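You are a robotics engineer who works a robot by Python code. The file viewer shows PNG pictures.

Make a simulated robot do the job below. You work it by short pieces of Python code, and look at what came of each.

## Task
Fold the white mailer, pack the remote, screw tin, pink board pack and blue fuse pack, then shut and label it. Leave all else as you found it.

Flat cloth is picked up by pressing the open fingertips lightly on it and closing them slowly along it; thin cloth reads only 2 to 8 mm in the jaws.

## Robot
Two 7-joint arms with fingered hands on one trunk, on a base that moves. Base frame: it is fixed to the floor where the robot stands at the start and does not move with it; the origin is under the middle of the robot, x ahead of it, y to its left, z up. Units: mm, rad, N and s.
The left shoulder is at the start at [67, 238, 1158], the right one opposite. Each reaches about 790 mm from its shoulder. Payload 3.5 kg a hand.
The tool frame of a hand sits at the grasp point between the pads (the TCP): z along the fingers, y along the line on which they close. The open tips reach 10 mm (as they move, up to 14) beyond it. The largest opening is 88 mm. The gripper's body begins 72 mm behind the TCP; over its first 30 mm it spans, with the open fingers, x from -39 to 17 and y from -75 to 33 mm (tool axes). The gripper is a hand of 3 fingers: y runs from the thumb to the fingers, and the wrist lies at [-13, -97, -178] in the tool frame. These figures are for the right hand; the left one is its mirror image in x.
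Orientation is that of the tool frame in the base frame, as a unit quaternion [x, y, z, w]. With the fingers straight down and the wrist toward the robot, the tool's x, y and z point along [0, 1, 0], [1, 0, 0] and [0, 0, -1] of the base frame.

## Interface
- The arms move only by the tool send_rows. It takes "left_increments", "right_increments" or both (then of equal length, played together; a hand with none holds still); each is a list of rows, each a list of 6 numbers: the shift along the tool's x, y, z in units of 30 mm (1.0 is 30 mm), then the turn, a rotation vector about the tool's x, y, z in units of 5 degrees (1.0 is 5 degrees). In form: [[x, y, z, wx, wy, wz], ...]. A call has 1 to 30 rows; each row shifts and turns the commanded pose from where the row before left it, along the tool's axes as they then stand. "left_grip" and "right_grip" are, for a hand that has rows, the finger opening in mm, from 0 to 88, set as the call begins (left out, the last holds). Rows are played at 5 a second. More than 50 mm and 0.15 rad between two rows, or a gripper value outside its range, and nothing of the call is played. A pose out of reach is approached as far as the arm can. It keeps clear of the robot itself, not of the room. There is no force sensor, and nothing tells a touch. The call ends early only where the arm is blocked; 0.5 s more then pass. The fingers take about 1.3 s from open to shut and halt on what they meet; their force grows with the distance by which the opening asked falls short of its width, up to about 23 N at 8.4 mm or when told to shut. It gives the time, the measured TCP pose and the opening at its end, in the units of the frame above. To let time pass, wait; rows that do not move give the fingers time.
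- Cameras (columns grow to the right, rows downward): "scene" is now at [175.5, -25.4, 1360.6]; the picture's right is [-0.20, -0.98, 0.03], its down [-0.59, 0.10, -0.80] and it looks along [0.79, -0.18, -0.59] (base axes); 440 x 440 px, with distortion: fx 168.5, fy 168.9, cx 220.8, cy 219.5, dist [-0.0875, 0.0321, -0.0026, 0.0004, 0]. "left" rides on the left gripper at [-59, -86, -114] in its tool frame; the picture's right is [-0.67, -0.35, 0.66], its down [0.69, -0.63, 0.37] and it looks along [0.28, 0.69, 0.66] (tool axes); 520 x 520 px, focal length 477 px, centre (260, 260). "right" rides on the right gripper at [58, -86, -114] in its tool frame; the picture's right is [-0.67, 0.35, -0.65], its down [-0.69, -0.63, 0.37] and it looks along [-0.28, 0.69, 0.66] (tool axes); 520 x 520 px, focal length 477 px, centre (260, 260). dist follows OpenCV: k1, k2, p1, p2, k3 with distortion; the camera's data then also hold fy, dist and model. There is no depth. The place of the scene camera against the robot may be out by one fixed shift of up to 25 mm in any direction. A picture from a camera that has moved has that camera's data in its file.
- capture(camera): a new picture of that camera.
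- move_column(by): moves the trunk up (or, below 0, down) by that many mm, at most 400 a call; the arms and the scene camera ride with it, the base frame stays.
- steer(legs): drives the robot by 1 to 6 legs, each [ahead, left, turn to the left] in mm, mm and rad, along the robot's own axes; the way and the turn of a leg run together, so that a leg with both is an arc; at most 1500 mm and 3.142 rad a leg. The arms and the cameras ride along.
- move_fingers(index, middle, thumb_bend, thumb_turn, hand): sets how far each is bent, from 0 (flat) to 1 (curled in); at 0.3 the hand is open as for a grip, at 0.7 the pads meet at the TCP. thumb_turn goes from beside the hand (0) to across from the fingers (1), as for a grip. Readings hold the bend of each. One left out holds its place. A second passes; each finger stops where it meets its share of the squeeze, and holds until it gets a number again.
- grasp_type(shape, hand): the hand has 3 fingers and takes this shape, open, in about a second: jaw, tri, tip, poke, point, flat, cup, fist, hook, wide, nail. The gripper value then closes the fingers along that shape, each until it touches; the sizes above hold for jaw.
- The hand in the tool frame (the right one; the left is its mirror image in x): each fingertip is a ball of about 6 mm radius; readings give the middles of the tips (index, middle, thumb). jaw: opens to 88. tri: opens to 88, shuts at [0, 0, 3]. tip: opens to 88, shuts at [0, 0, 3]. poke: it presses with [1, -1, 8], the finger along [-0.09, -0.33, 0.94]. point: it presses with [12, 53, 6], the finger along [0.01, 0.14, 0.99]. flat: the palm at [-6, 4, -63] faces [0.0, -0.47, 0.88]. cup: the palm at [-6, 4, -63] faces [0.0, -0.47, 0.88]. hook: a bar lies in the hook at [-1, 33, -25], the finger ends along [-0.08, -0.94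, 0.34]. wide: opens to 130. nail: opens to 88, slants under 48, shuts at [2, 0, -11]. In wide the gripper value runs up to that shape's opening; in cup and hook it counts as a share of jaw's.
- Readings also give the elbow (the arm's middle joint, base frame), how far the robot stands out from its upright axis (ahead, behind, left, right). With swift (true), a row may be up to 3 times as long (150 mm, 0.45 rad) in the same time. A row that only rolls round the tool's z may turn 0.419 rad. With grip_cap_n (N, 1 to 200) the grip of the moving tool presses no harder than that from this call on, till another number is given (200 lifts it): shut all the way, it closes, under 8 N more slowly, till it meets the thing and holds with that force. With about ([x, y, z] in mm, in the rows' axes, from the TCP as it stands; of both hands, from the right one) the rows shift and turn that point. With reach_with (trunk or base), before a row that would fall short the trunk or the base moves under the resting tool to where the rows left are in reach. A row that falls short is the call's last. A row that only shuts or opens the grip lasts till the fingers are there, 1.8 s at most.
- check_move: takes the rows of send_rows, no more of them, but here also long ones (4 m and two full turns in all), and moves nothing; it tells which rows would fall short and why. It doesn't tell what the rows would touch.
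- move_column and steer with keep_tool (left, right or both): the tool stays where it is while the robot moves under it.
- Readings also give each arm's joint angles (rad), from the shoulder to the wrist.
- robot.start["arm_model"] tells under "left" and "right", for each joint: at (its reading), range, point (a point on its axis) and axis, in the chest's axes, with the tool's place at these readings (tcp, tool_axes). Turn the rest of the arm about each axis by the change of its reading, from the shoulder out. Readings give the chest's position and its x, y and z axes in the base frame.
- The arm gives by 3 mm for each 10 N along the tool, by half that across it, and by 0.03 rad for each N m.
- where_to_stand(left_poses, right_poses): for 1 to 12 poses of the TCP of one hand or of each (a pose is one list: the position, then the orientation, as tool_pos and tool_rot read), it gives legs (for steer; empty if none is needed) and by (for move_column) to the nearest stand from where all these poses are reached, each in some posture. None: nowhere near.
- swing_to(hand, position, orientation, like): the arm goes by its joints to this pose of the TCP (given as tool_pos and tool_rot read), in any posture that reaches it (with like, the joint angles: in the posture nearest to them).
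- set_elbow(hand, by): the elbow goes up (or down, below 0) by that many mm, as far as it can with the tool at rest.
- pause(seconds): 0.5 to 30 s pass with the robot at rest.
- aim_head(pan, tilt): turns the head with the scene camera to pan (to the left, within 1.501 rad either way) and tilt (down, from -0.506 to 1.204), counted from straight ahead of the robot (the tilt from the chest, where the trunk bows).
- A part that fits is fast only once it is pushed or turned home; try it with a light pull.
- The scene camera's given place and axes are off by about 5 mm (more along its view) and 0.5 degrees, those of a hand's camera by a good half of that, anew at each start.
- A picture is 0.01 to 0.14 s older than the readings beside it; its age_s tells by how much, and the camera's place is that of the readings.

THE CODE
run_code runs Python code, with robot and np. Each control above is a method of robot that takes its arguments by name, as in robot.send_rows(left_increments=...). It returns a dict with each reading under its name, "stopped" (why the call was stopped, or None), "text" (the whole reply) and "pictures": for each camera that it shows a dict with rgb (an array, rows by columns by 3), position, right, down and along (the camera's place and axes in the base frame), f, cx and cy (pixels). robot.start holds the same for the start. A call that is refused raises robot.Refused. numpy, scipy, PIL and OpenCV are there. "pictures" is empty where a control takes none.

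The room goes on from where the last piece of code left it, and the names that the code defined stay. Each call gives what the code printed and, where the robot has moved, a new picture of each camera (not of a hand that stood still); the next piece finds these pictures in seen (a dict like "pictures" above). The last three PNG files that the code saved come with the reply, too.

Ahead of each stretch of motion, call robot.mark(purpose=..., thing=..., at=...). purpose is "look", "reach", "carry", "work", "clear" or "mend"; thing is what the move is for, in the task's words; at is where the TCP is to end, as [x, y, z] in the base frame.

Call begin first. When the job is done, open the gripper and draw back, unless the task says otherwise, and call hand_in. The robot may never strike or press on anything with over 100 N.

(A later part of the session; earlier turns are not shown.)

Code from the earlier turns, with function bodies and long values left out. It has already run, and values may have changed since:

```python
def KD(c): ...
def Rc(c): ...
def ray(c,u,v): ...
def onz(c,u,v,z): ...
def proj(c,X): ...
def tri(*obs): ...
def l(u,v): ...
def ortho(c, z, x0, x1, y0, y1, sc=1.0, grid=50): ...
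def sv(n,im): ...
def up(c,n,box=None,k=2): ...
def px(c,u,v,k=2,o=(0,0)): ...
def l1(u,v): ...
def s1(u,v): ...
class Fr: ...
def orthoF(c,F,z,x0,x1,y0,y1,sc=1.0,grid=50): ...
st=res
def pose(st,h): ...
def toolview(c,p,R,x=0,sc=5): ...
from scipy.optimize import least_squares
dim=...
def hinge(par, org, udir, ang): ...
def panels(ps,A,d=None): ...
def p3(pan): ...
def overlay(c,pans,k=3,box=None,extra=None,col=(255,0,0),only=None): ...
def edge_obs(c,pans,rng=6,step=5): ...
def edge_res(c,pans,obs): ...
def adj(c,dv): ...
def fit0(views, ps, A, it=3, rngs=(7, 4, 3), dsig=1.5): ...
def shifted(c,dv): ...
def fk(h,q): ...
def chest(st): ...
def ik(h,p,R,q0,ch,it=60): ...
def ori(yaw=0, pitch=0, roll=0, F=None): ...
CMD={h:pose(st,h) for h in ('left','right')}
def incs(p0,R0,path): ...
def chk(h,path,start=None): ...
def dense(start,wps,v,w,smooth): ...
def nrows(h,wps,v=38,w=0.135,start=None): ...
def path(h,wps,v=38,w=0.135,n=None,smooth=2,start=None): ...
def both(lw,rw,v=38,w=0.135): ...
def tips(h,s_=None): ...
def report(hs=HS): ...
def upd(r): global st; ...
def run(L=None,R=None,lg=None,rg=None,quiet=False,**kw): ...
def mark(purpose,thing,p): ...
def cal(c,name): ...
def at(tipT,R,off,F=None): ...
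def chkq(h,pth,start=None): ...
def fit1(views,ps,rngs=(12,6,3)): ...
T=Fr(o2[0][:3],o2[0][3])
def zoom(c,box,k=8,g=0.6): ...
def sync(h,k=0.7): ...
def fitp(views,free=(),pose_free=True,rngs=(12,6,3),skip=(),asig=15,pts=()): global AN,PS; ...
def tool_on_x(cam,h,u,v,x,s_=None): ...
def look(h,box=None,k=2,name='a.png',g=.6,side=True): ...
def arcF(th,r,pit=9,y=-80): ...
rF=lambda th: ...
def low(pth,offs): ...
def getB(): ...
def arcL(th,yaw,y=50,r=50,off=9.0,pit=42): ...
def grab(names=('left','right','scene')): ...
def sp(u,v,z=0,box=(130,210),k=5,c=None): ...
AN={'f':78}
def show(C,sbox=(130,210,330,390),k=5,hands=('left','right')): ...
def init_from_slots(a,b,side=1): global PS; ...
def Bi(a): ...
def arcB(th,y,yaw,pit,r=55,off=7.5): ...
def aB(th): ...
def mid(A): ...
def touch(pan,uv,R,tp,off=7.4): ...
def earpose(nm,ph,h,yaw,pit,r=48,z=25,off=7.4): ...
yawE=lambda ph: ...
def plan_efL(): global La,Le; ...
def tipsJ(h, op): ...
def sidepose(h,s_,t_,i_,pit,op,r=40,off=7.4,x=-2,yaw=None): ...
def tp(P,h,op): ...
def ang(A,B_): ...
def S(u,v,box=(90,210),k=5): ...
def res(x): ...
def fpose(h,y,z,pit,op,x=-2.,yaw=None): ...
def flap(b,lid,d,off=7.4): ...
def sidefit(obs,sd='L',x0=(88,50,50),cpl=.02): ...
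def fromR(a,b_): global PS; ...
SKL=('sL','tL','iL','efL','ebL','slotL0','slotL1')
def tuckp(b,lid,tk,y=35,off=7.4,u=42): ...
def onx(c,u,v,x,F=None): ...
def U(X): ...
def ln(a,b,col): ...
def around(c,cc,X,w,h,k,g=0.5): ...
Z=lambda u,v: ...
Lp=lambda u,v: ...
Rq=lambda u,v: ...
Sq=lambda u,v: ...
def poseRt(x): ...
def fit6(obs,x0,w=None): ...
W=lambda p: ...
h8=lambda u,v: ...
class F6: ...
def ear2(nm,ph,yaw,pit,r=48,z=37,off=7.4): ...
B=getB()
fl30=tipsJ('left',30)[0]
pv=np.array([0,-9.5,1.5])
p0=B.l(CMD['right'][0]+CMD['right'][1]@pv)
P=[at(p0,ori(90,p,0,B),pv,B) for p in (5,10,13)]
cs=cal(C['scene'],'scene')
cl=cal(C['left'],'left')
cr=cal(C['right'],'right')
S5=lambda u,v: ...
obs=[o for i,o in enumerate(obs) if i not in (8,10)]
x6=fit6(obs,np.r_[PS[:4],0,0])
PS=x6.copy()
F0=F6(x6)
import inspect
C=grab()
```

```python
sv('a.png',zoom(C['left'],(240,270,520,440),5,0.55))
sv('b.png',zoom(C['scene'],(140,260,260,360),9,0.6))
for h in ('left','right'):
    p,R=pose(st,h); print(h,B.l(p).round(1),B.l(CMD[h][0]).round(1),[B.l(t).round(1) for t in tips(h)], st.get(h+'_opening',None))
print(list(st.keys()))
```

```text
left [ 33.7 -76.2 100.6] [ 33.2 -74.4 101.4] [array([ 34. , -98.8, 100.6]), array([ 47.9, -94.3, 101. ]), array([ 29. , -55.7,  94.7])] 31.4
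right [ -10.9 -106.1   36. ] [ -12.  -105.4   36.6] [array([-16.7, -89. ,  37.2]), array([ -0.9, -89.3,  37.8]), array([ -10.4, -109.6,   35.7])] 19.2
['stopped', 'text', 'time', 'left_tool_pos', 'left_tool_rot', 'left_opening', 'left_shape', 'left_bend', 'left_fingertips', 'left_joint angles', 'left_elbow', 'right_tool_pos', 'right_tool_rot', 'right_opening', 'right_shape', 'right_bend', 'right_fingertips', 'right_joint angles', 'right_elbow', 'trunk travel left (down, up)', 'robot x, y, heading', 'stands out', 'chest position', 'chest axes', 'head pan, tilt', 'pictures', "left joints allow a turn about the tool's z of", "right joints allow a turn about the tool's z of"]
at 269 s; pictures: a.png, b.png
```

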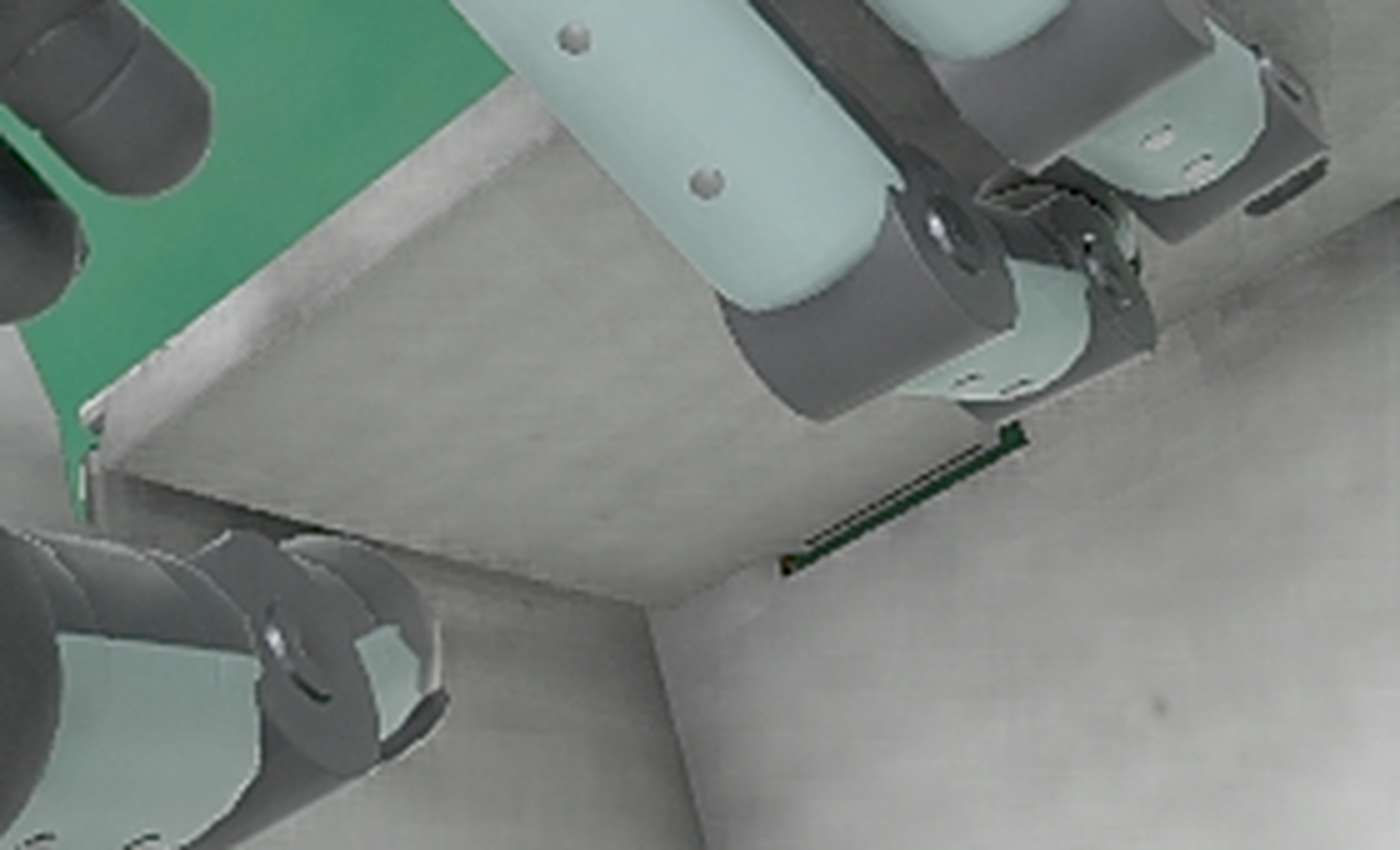

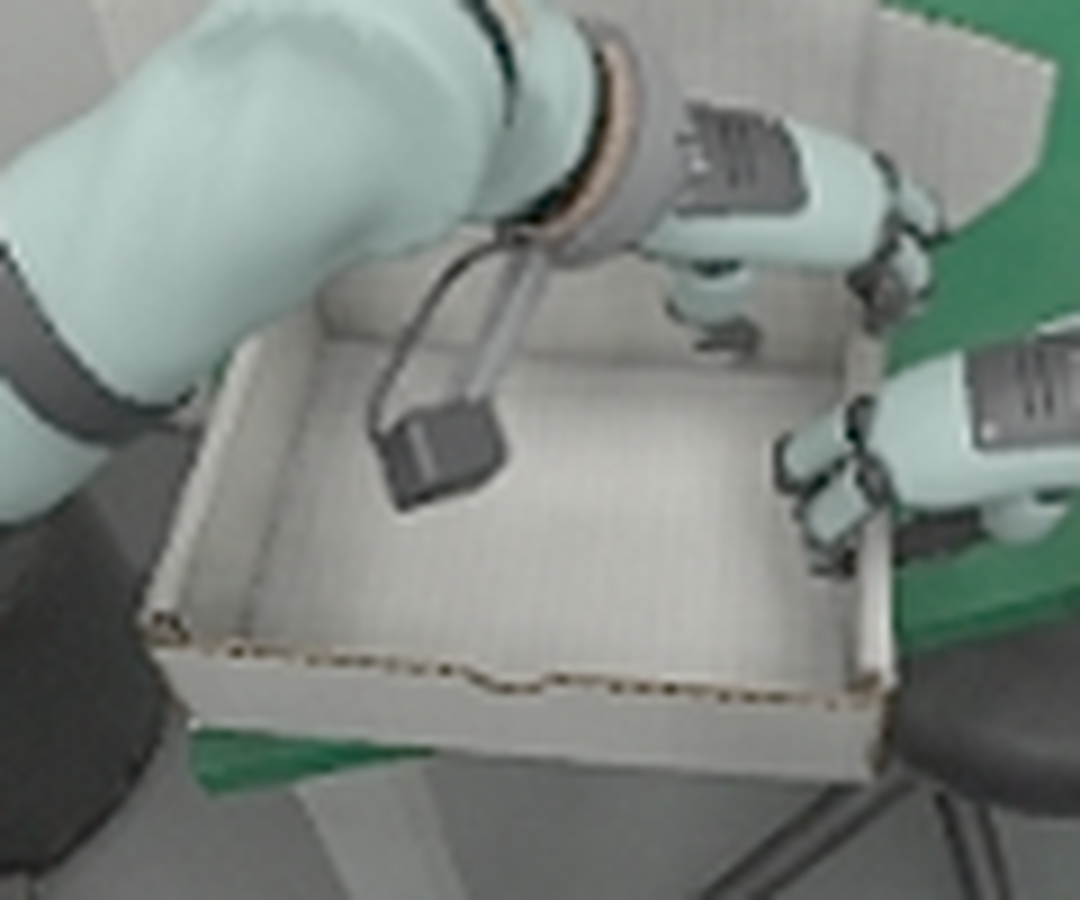

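```python
def fitp6(views,free=(),rngs=(12,6,3),skip=(),asig=15,pts=()):
    global PS,AN
    ps=np.r_[PS,0,0][:6].copy(); A=dict(AN); free=list(free); nf=len(free)
    x=np.r_[np.zeros(6),[A.get(k,0.) for k in free],np.zeros(6*len(views))]; x0=x.copy()
    cs=[cal(c,n) for c,n in views]; vs=np.array([.8,.8,.8,.0012,.0012,.0012])
    def un(x):
        p=ps+x[:6]; a={**A,**dict(zip(free,x[6:6+nf]))}; v=x[6+nf:].reshape(-1,6)
        return p,a,[adj(c,v[i]) for i,c in enumerate(cs)],v
    for rg in rngs:
        p,a,cams,v=un(x); pn={k:q for k,q in panels(p,a).items() if k not in skip}
        O=[edge_obs(c,pn,rg if n!='scene' else max(2,rg*.35),5 if n!='scene' else 7) if rg else [] for c,(_,n) in zip(cams,views)]
        def f(x):
            p,a,cams,v=un(x); pn=panels(p,a)
            r=np.concatenate([edge_res(c,pn,o) for c,o in zip(cams,O)])/0.5
            r=r/np.sqrt(np.sqrt(1+(r/1.5)**2))
            R_,t_=poseRt(p)
            rp=[(proj(cams[vi],t_+R_@np.array(X,float))[0]-uv)/.4 for vi,X,uv in pts]
            return np.r_[r,np.ravel(rp),x[:6]/np.array([30,30,30,.2,.2,.2]),(x[6:6+nf]-x0[6:6+nf])/asig,(v/vs).ravel()]
        sol=least_squares(f,x,x_scale='jac',max_nfev=20); x=sol.x
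    p,a,cams,v=un(x); pn=panels(p,a); sd=np.sqrt(np.diag(np.linalg.pinv(sol.jac.T@sol.jac)))
    R_,t_=poseRt(p)
    print([(len(o),round(float(np.median(abs(edge_res(c,pn,o)))),2)) for c,o in zip(cams,O) if o],[np.round(proj(cams[vi],t_+R_@np.array(X,float))[0]-uv,1).tolist() for vi,X,uv in pts])
    print('pose',T.l(p[:3]),'yaw',round(np.degrees(p[3]-T.th),2),'tilt',np.degrees(p[4:]).round(2),{k:(round(float(a[k]),1),round(float(s_),1)) for k,s_ in zip(free,sd[6:])})
    PS,AN=p,a; return cams
PS0=PS.copy(); AN0=dict(AN)
print(SKL)
AN['iR']=100
pts=[(1,(69.3-1.25,-99.5,0),np.array([240+648/5,270+606/5])),(1,(50,-99.2,0),np.array([240+787/5,270+575/5])),(1,(22,-99.2,0),np.array([240+1027/5,270+440/5]))]
cams=fitp6([(C['scene'],'scene'),(C['left'],'left'),(C['right'],'right')],free=('lid','dR','tuck','b','f'),skip=SKL,pts=pts)
show(C)
R_,t_=poseRt(PS)
for X in [(-69,107,0),(69,107,0),(69,-107,0),(-69,-107,0)]: print(X,T.l(t_+R_@np.array(X,float)))
```

```text
('sL', 'tL', 'iL', 'efL', 'ebL', 'slotL0', 'slotL1')
[(53, 0.52), (13, 0.19), (44, 0.58)] [[-2.6, 3.9], [-0.8, -3.6], [2.4, -1.4]]
pose [-95.9 165.8   9.9] yaw -16.03 tilt [ 2.2 -0.1] {'lid': (11.5, 0.9), 'dR': (-9.1, 2.0), 'tuck': (-12.4, 2.5), 'b': (81.4, 0.5), 'f': (88.5, 0.1)}
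(-69, 107, 0) [-132.7  287.6   13.9]
(69, 107, 0) [ -0.  249.5  14. ]
(69, -107, 0) [-59.1  44.    5.9]
(-69, -107, 0) [-191.7   82.1    5.8]
at 269 s; pictures: s.png, h.png
```

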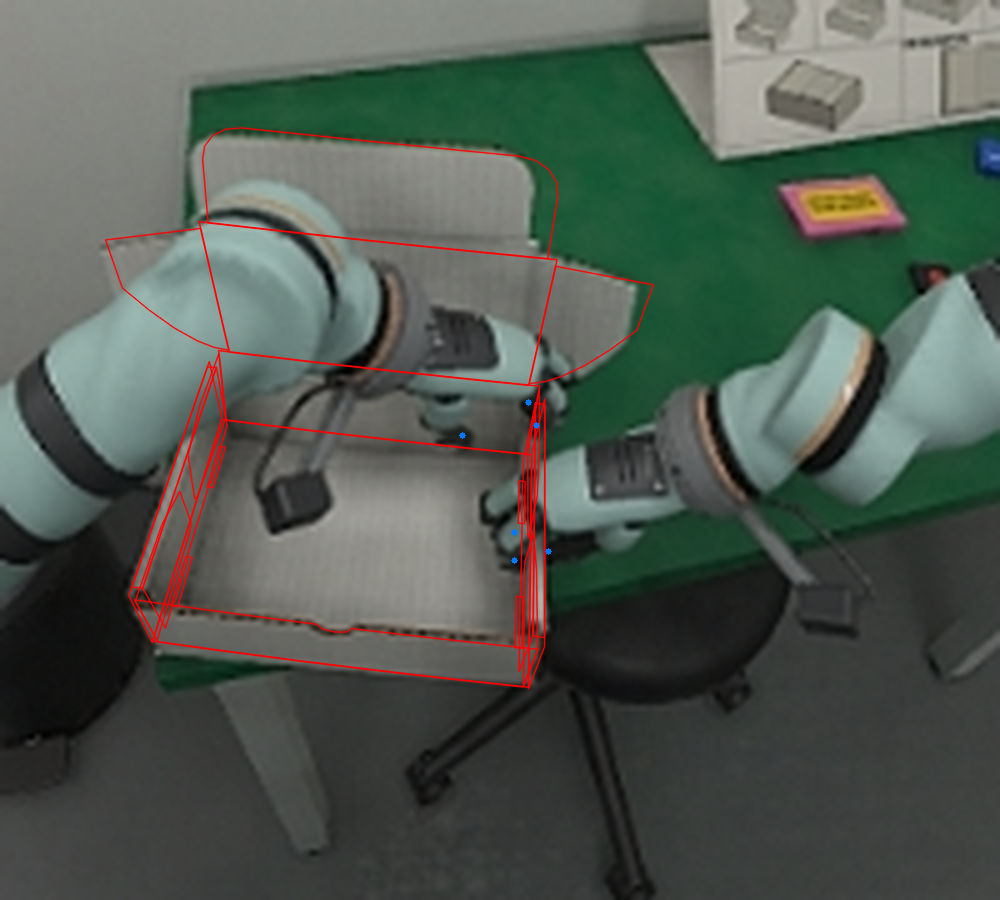

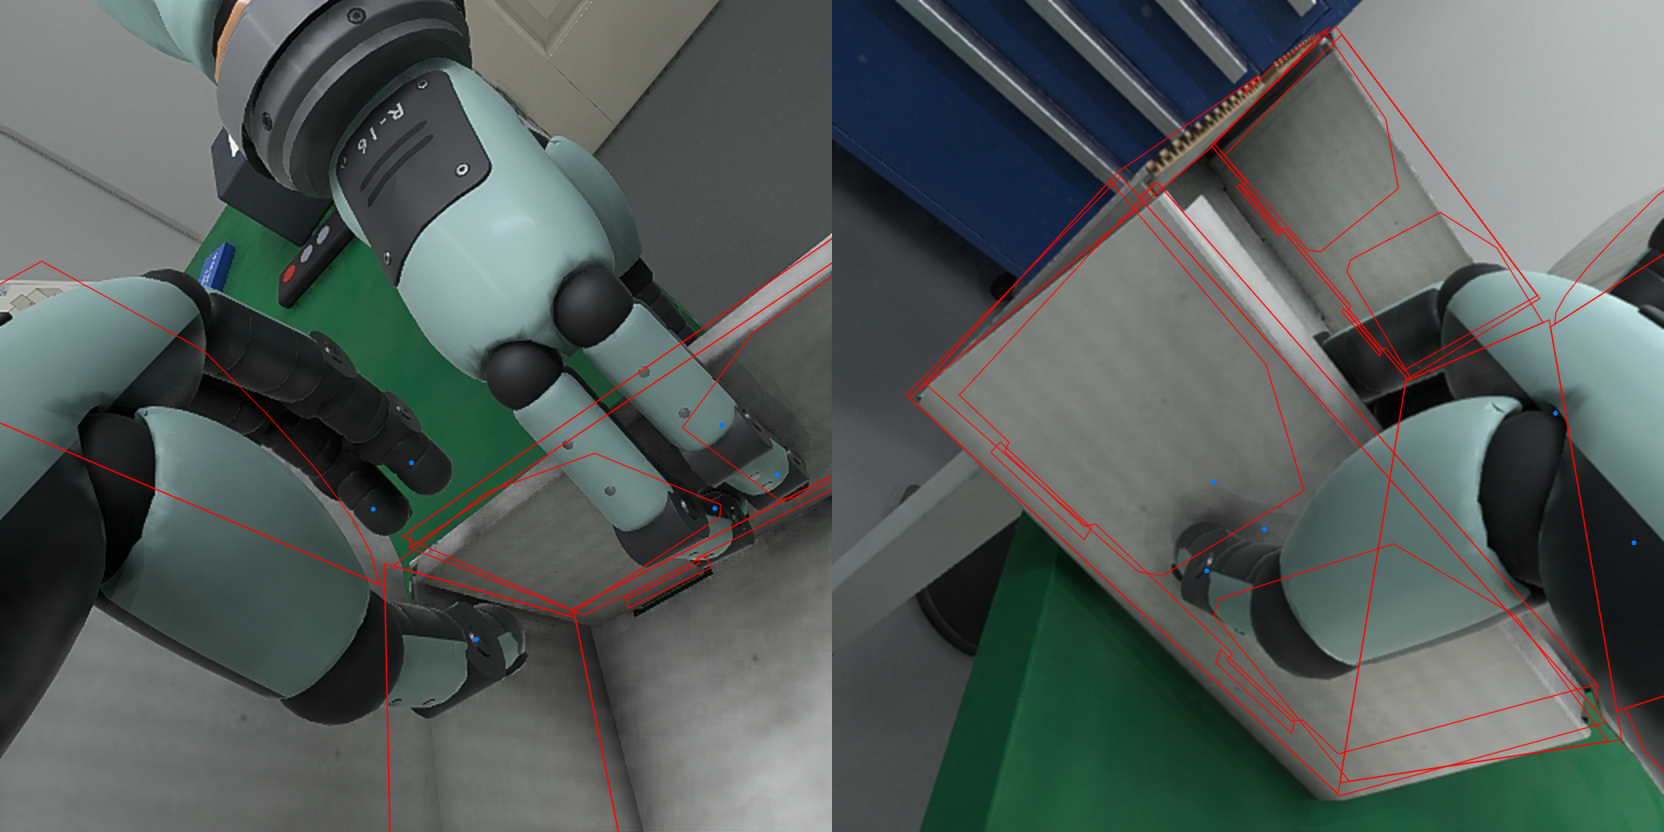

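```python
PS=PS0.copy(); AN=dict(AN0); AN['iR']=100
print(dim)
c=C['right']
a=np.hstack([zoom(c,(30,220,90,280),8),zoom(c,(180,85,240,145),8),zoom(c,(280,0,340,60),8)])
b=np.hstack([zoom(c,(280,460,340,520),8),zoom(c,(445,420,505,480),8),zoom(C['left'],(235,330,295,390),8)])
sv('a.png',np.vstack([a,b]))
```

```text
{'W2': 69.29565403782357, 'L2': 107.33013867903276, 'H': 68.12802636147698, 'FW': 104.25969217574121, 'EL': 64.76531112020685, 'SH': 69.7, 'ST': 6.1, 'IH': 66.7, 'IW0': 65.98555445114727, 'IW1': 63.04881410813495, 'OW': 70.0716198819842, 'LL': 132.51421859233386, 'LW': 97.21853478360481, 'DL': 58.96153437592726, 'TL': 63.514715365141605, 'TW': 92.18306817947942, 'SY': 101.19744279094601, 'BH': 68.93652262318149, 'e0': 2.801097072867778, 'e1': 66.13901487869295, 'e2': 63.439605791078726, 'es': 39.98319714090377, 'e3': 50.15137451008159, 'd1': 105.70045804928083, 'd2': 59.000299527406725, 'd0': 126.72154736191789}
at 269 s; pictures: a.png
```

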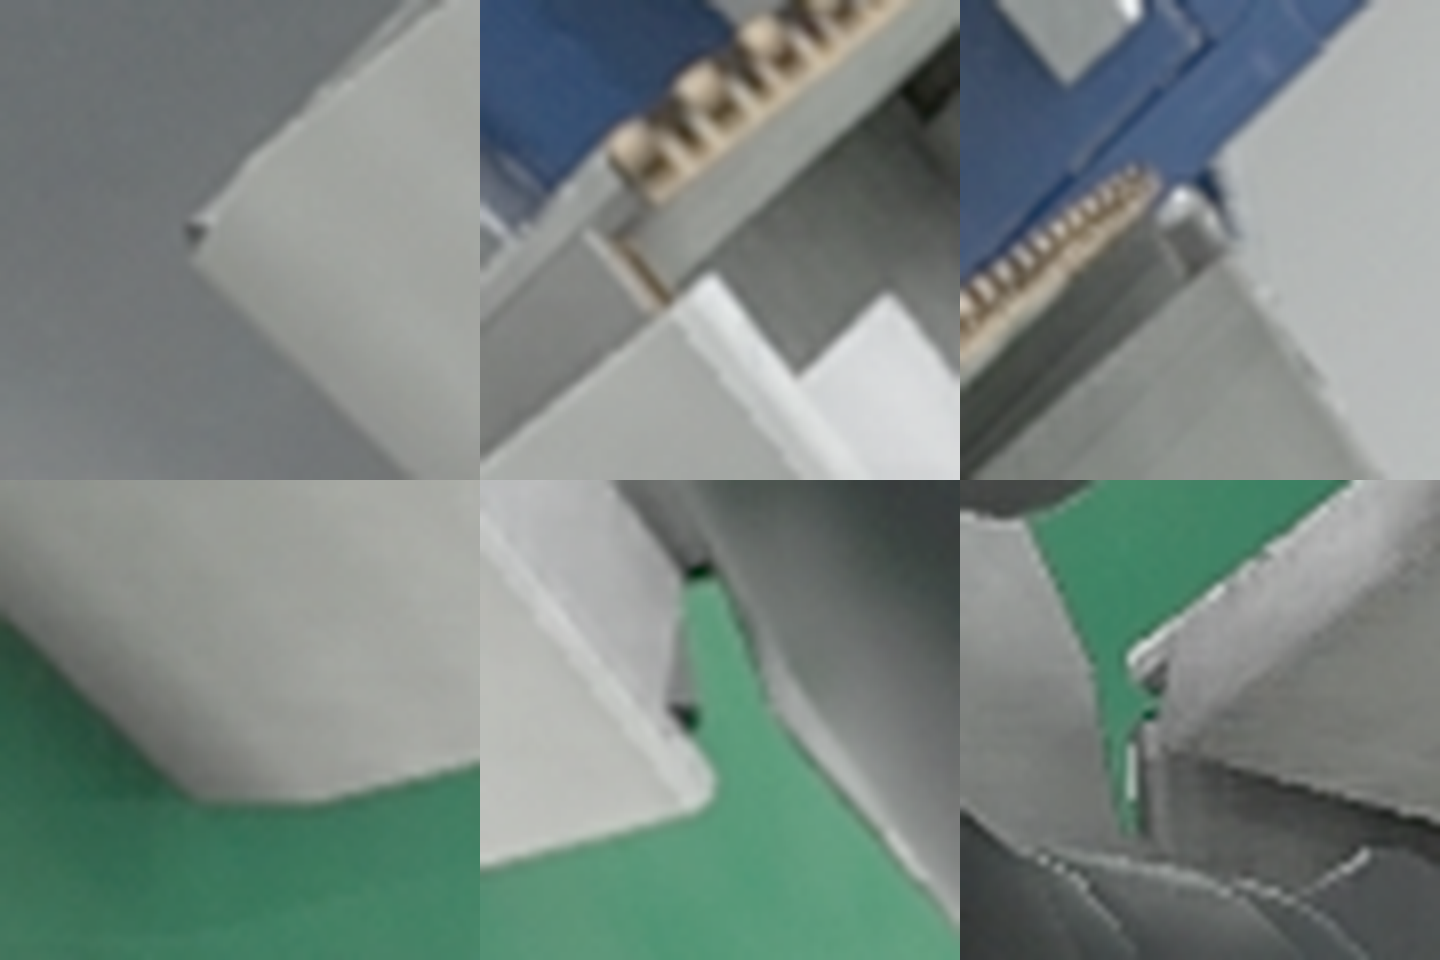

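```python
cR,cL,cS=cal(C['right'],'right'),cal(C['left'],'left'),cal(C['scene'],'scene')
A_=np.array
obs=[(cR,(-70,-108,-2),A_([54,252.3])),(cR,(-70,-108.6,69),A_([203.75,123.75])),(cR,(70,-108,-2),A_([306.9,500.4])),(cR,(70,-108.6,69),A_([471.3,461.5])),(cR,(-66,99.5,70),A_([313.1,31.9])),
 (cL,(70,-107.5,71),A_([256.5,352.5])),(cL,(50,-99.2,0),A_([240+787/5,270+575/5])),(cL,(22,-99.2,0),A_([240+1027/5,270+440/5])),
 (cS,(-70.5,-108,-2.5),A_([140+878/9,260+778/9])),(cS,(-70.5,108,-2.5),A_([140+192/9,260+725/9])),(cS,(-70,108,69),A_([140+143/9,260+630/9])),(cS,(-70,-108,69),A_([140+893/9,260+697/9]))]
x6=fit6(obs,PS0); R_,t_=poseRt(x6)
for X in [(-69,107,0),(69,107,0),(69,-107,0),(-69,-107,0),(36,-102,72),(-10,-104,36)]: print(X,T.l(t_+R_@np.array(X,float)).round(1))
print([ (R_.T@(t-t_)).round(1) for t in tips('right')],[ (R_.T@(t-t_)).round(1) for t in tips('left')])
```

```text
[[-6.5, -0.1], [0.2, 0.6], [-3.1, 1.6], [0.9, -1.1], [-1.1, -1.2], [-5.5, -0.0], [-0.3, 0.2], [-0.3, 0.4], [-3.5, 0.8], [-2.3, -0.2], [-1.3, -2.9], [-2.1, -4.5]]
[-96.7 165.9   4.3] -14.701831438184273 [-0.   3.7]
(-69, 107, 0) [-136.2  286.9    8.7]
(69, 107, 0) [ -3.  251.9  -0.3]
(69, -107, 0) [-57.3  44.9  -0.1]
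(-69, -107, 0) [-190.5   79.9    8.9]
(36, -102, 72) [-83.3  57.   73.9]
(-10, -104, 36) [-130.5   67.2   41. ]
[array([-17.4, -95.3,  31.7]), array([ -1.7, -95.2,  33.4]), array([ -10.6, -115.7,   30.7])] [array([  29.3, -104.1,   98.3]), array([ 43. , -99.4,  99.6]), array([ 23.8, -61.1,  92.1])]
at 269 s; pictures: none, as the robot has not moved
```

```python
PS=np.r_[T.w([-94.8,165.4,0]),T.th+np.radians(-14.7)]; B=getB()
p,R=CMD['right']
Rr=[(p+np.array([0,0,-3.]),R),(p+np.array([0,0,-5.5]),R),(p+np.array([0,0,-5.5]),R)]
Rq_=ori(-76,8,5,B)
offL=np.array(st['left_fingertips'][0]); print(offL,fl30[0])
Lp=path('left',[at((35,-102.5,86),Rq_,fl30[0],B)],n=3)
print(chk('left',Lp))
mark('work','white mailer right wall',Lp[-1][0])
run(Lp,Rr)
C=grab(); show(C)
print([B.l(t).round(1) for t in tips('left')],[B.l(t).round(1) for t in tips('right')])
```

```text
[-5.3 21.8  2.6] [-4.8 20.8  3.9]
every row is in reach
left fingertips at the last pose, as now bent (base frame): [[719.0, 361.0, 887.0], [732.0, 357.0, 889.0], [736.0, 399.0, 883.0]]
t 269.6
left T [-82.5  77.2  85.6] err [-0.2 -1.3 -1.8] [ 0.2  0.2 -0.3] open 31.4 wide [0.56, 0.56, 0.56, 1.0] 
   tips [[-5.3, 21.8, 2.6], [9.2, 20.8, 3.4], [-0.1, -21.7, 2.9]] -> [[-87.9, 55.3, 85.6], [-73.4, 56.1, 85.9], [-82.0, 98.3, 79.8]] 
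   q [0.92, 0.27, -0.75, 1.69, 1.48, -1.45, -0.04] elbow [-221.6  438.2  157.6]
right T [-134.7   60.    30.5] err [ 0.2 -0.6 -0.6] [-0.4  0.1 -0.1] open 14.4 wide [0.63, 0.62, 0.74, 1.0] 
   tips [[5.7, 15.1, 1.6], [-9.2, 14.8, 2.3], [-0.7, -1.4, 0.1]] -> [[-136.7, 76.0, 32.2], [-122.3, 72.3, 31.5], [-134.4, 58.5, 30.1]] 
   q [1.5, 1.19, -1.98, 2.12, 0.3, -0.02, 0.93] elbow [-231.7 -270.8  376.2]
[array([  34.6, -104.8,   85.6]), array([  48.5, -100.3,   85.9]), array([ 29.4, -61.7,  79.8])] [array([-17.8, -97.1,  32.2]), array([ -2.9, -97. ,  31.5]), array([ -11.1, -113.4,   30.1])]
at 270 s; pictures: scene, right, left, s.png, h.png
```

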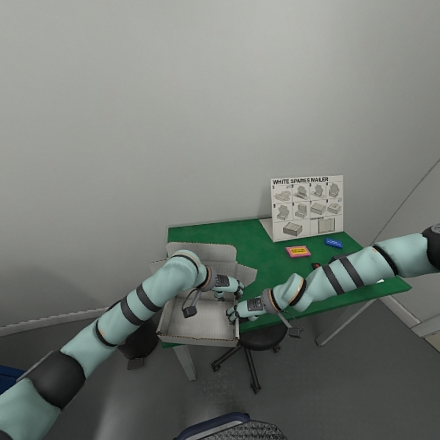

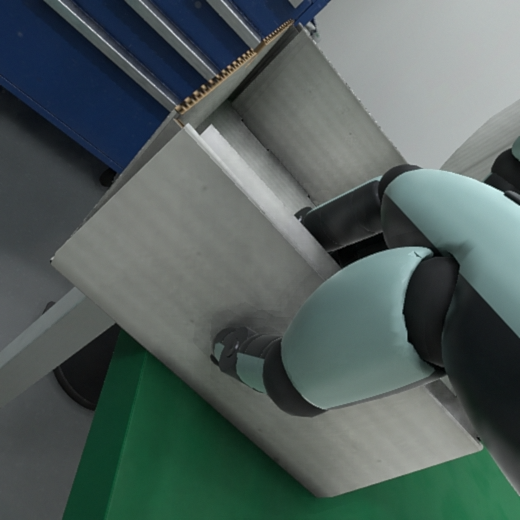

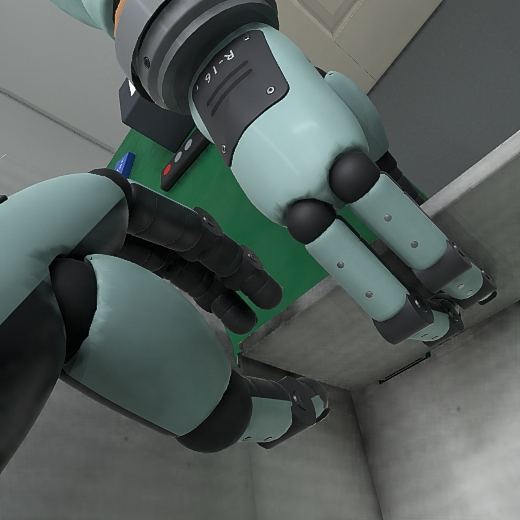

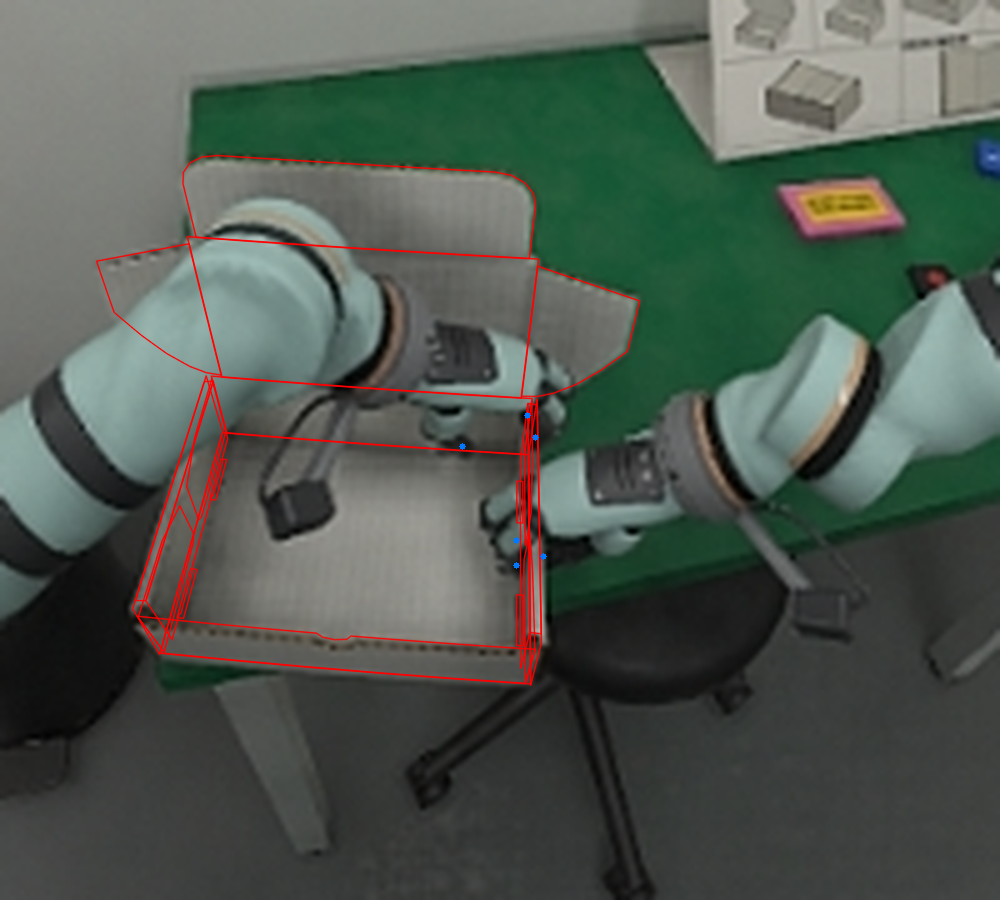

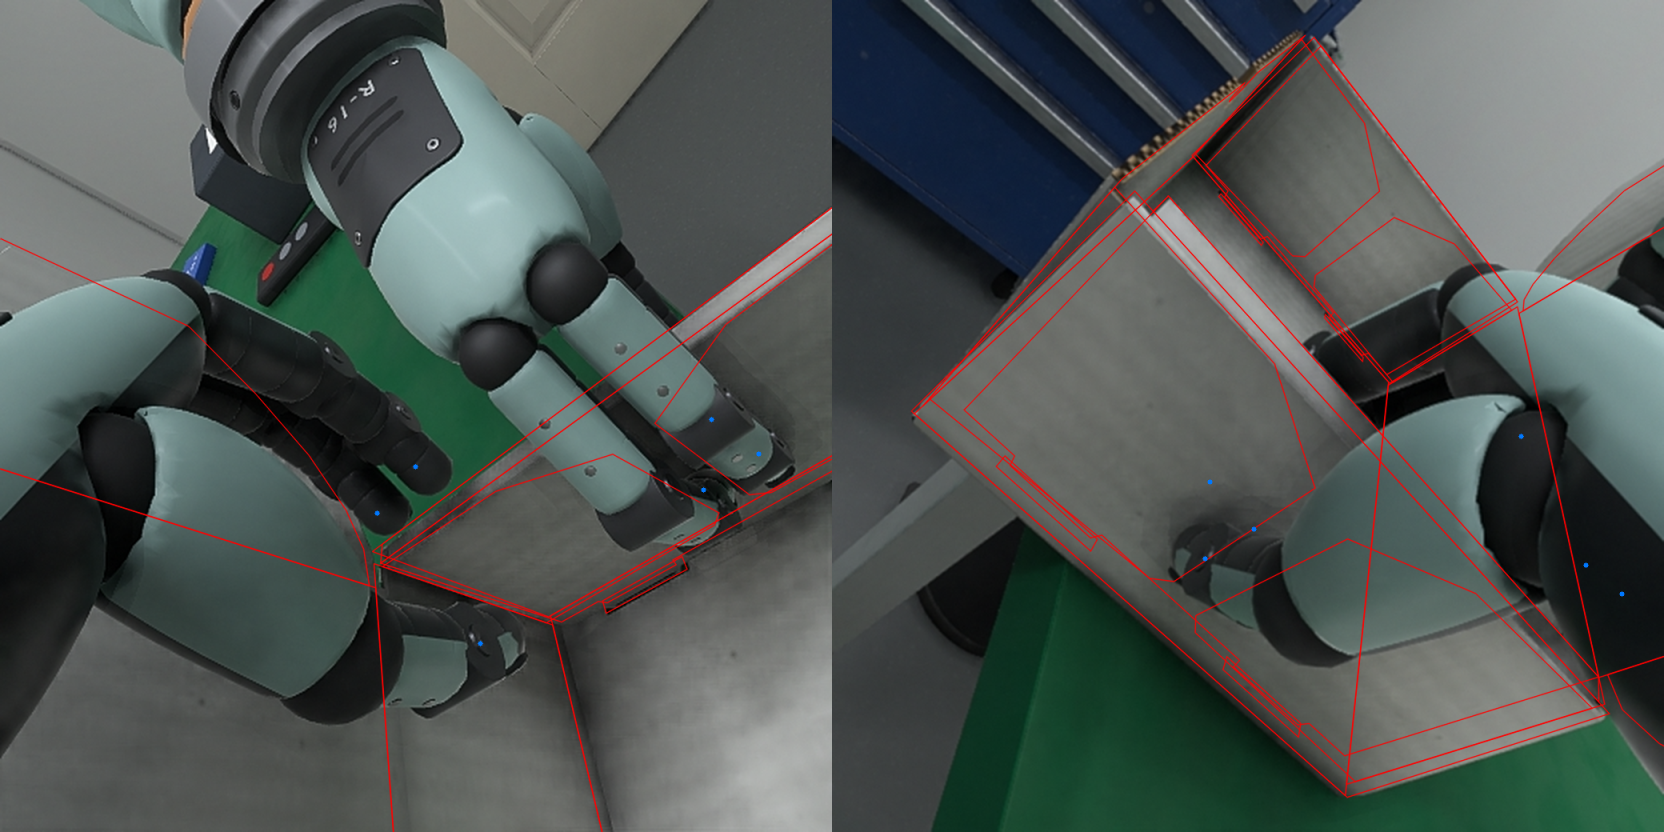

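```python
PS1=PS.copy(); AN1=dict(AN)
cams=fitp([(C['scene'],'scene'),(C['left'],'left'),(C['right'],'right')],free=('sR','f'),skip=SKL,rngs=(6,3))
B=getB()
sv('a.png',zoom(C['left'],(220,260,500,430),5,0.55))
print([B.l(t).round(1) for t in tips('left')],[B.l(t).round(1) for t in tips('right')])
show(C)
```

```text
[(56, 0.22), (3, 0.43), (49, 0.17)] []
pose [-96.  164.4   0. ] yaw -14.21 {'sR': (90.0, 0.2), 'f': (86.9, 0.1)}
[array([  34.6, -103.8,   85.6]), array([ 48.5, -99.5,  85.9]), array([ 29.8, -60.7,  79.8])] [array([-17.7, -95.7,  32.2]), array([ -2.8, -95.7,  31.5]), array([ -11.2, -112.1,   30.1])]
at 270 s; pictures: a.png, s.png, h.png
```

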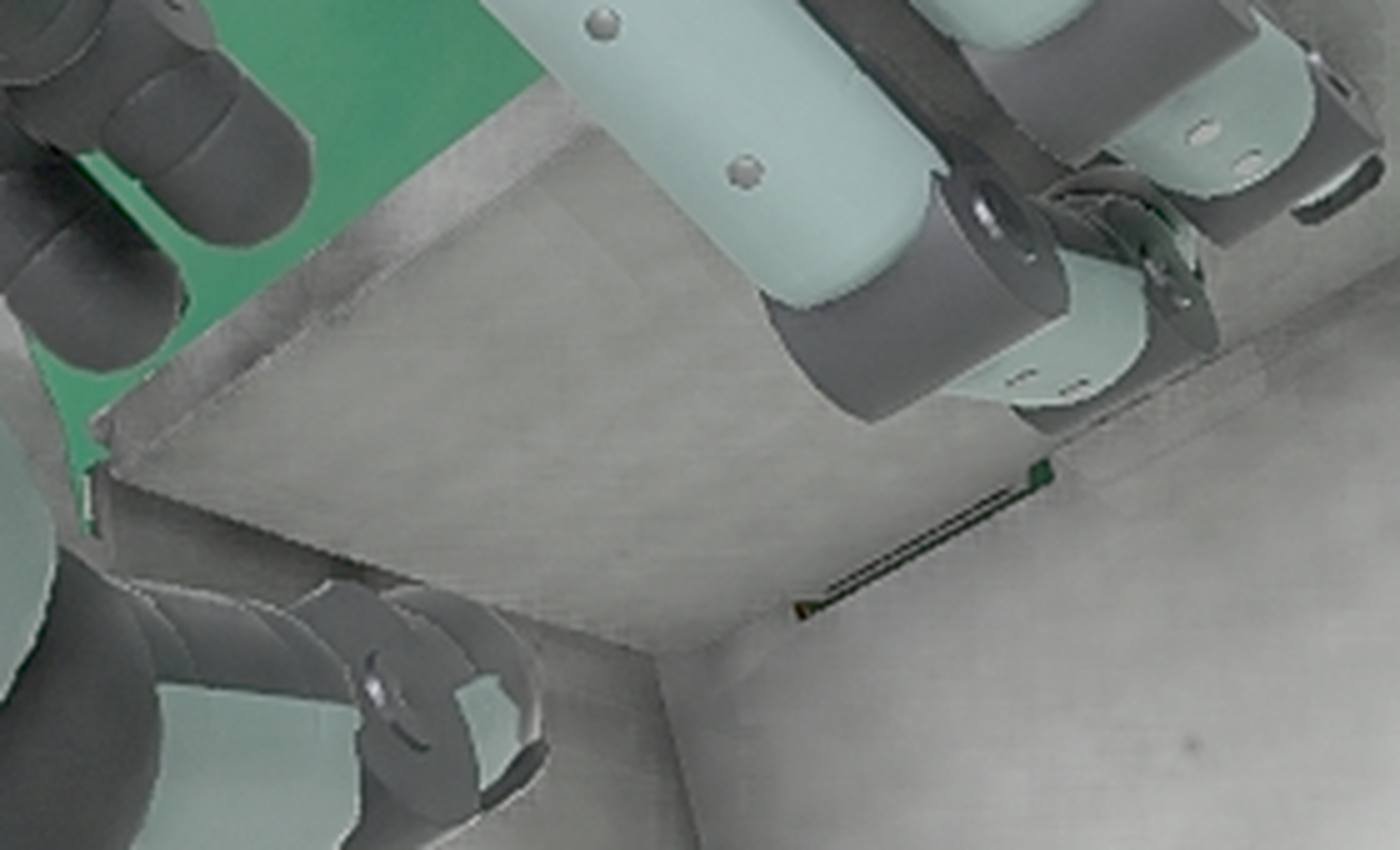

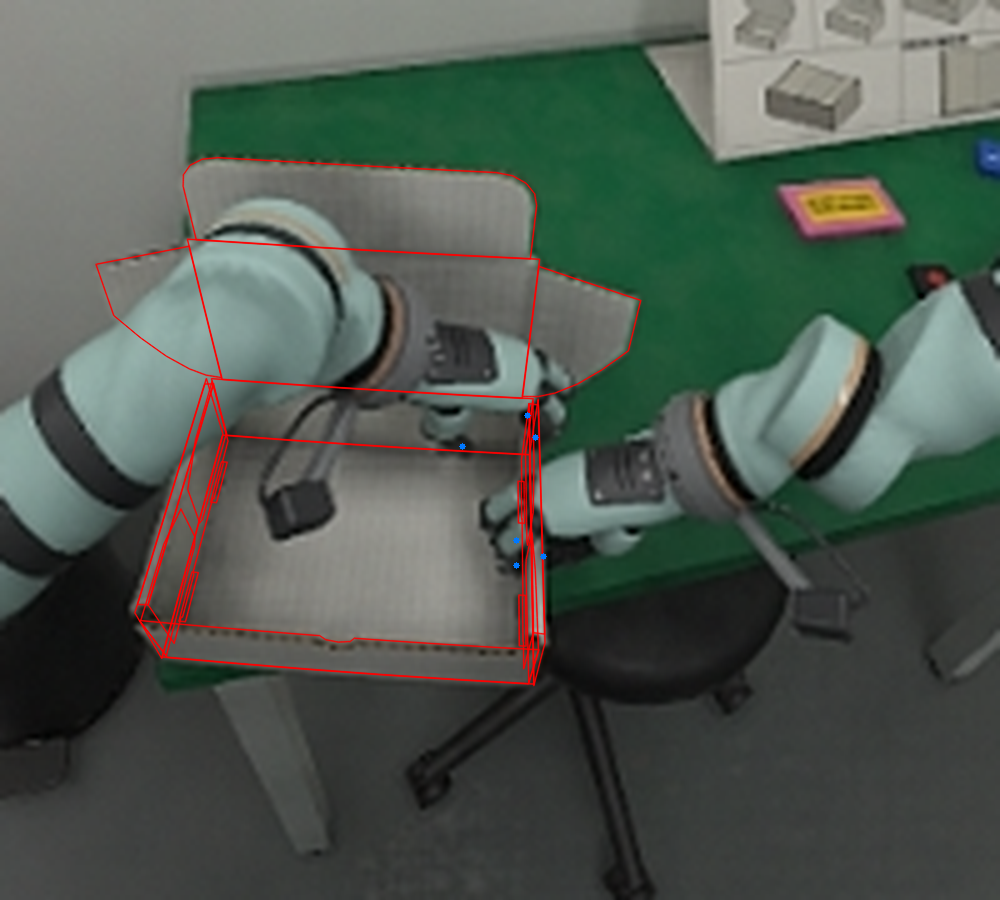

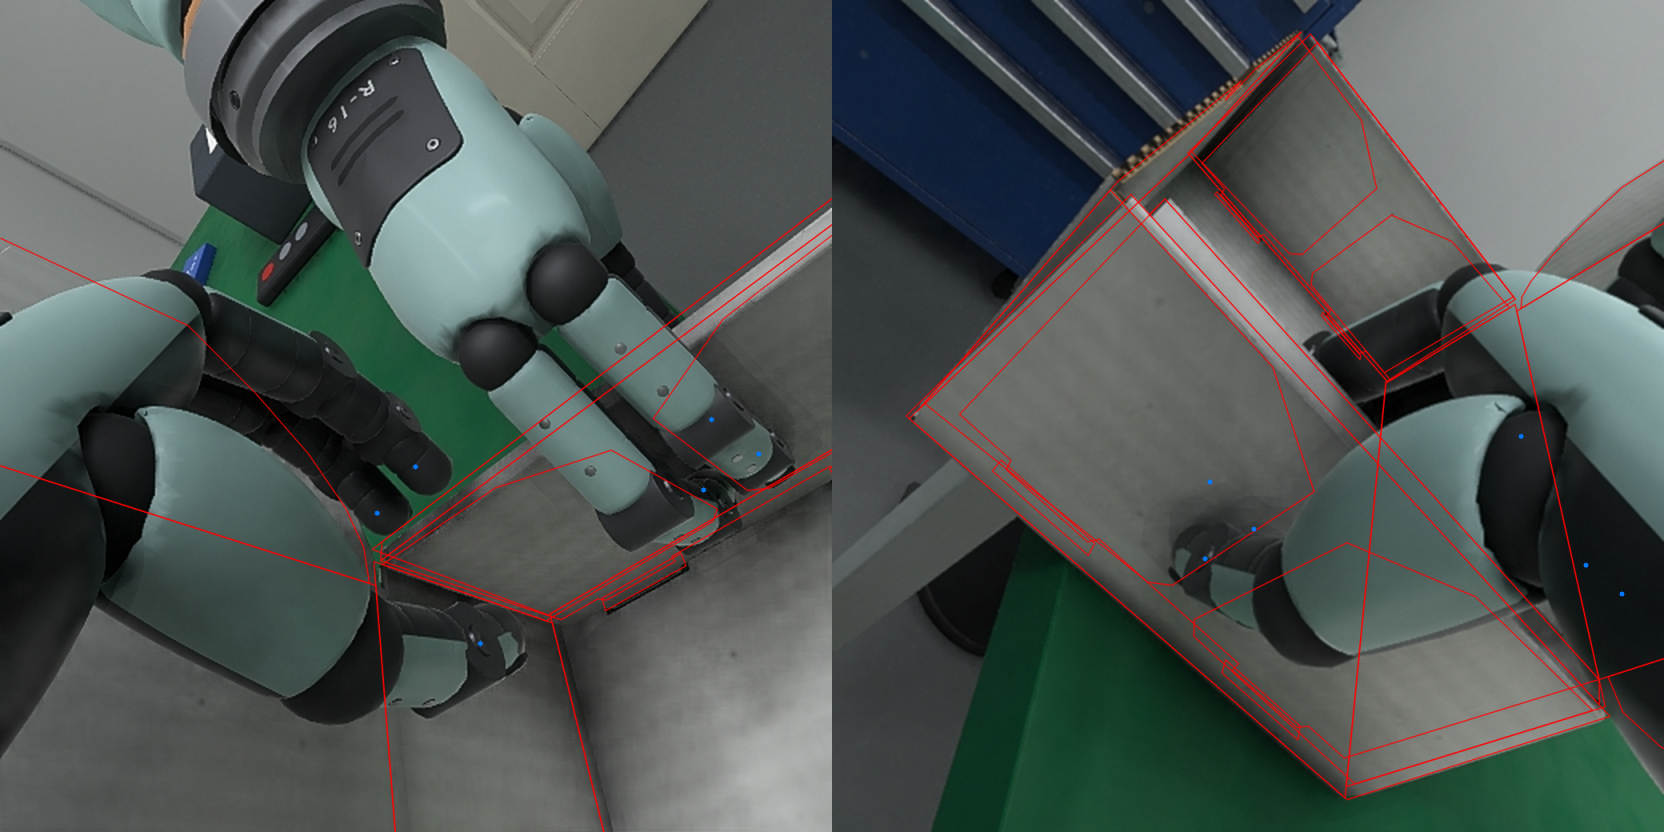

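```python
p,R=CMD['left']; dy=B.R@np.array([0,0.6,0])
Lp=[(p+dy+np.array([0,0,-d]),R) for d in (6,10,14,17,20,20)]
mark('work','white mailer right wall',Lp[-1][0])
run(Lp,[CMD['right']]*len(Lp),rg=0,grip_cap_n=12)
print([B.l(t).round(1) for t in tips('left')],[B.l(t).round(1) for t in tips('right')])
C0=C; C=grab()
sv('a.png',np.vstack([zoom(C['left'],(220,260,500,430),5,0.55),zoom(C['right'],(120,80,400,200),5,.6)]))
sv('b.png',np.hstack([zoom(C0['right'],(160,100,280,220),6,.6),zoom(C['right'],(160,100,280,220),6,.6)]))
```

```text
t 272.0
left T [-82.6  78.3  77.2] err [-0.5 -0.8  9.8] [-1.5  0.2  0.1] open 30.0 wide [0.55, 0.56, 0.55, 1.0] 
   tips [[-5.6, 22.3, 4.3], [9.2, 20.8, 3.4], [0.6, -22.0, 2.2]] -> [[-88.1, 55.6, 76.2], [-73.4, 57.3, 78.1], [-81.6, 99.6, 71.5]] 
   q [0.89, 0.27, -0.74, 1.67, 1.47, -1.41, -0.1] elbow [-226.8  439.9  152.7]
right T [-135.2   60.1   30.6] err [-0.2 -0.5 -0.5] [-0.4  0.1 -0.1] open 15.2 wide [0.63, 0.63, 0.76, 1.0] 
   tips [[5.0, 15.0, 3.3], [-9.2, 14.8, 2.3], [-0.4, -2.3, -0.1]] -> [[-136.4, 76.2, 30.7], [-122.7, 72.5, 31.6], [-135.3, 57.8, 30.2]] 
   q [1.5, 1.19, -1.99, 2.11, 0.3, -0.01, 0.93] elbow [-230.5 -275.4  373.5]
[array([  34.4, -103.6,   76.2]), array([ 48.3, -98.3,  78.1]), array([ 29.9, -59.3,  71.5])] [array([-17.5, -95.4,  30.7]), array([ -3.3, -95.7,  31.6]), array([ -12. , -113. ,   30.2])]
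at 272 s; pictures: scene, left, a.png, b.png
```

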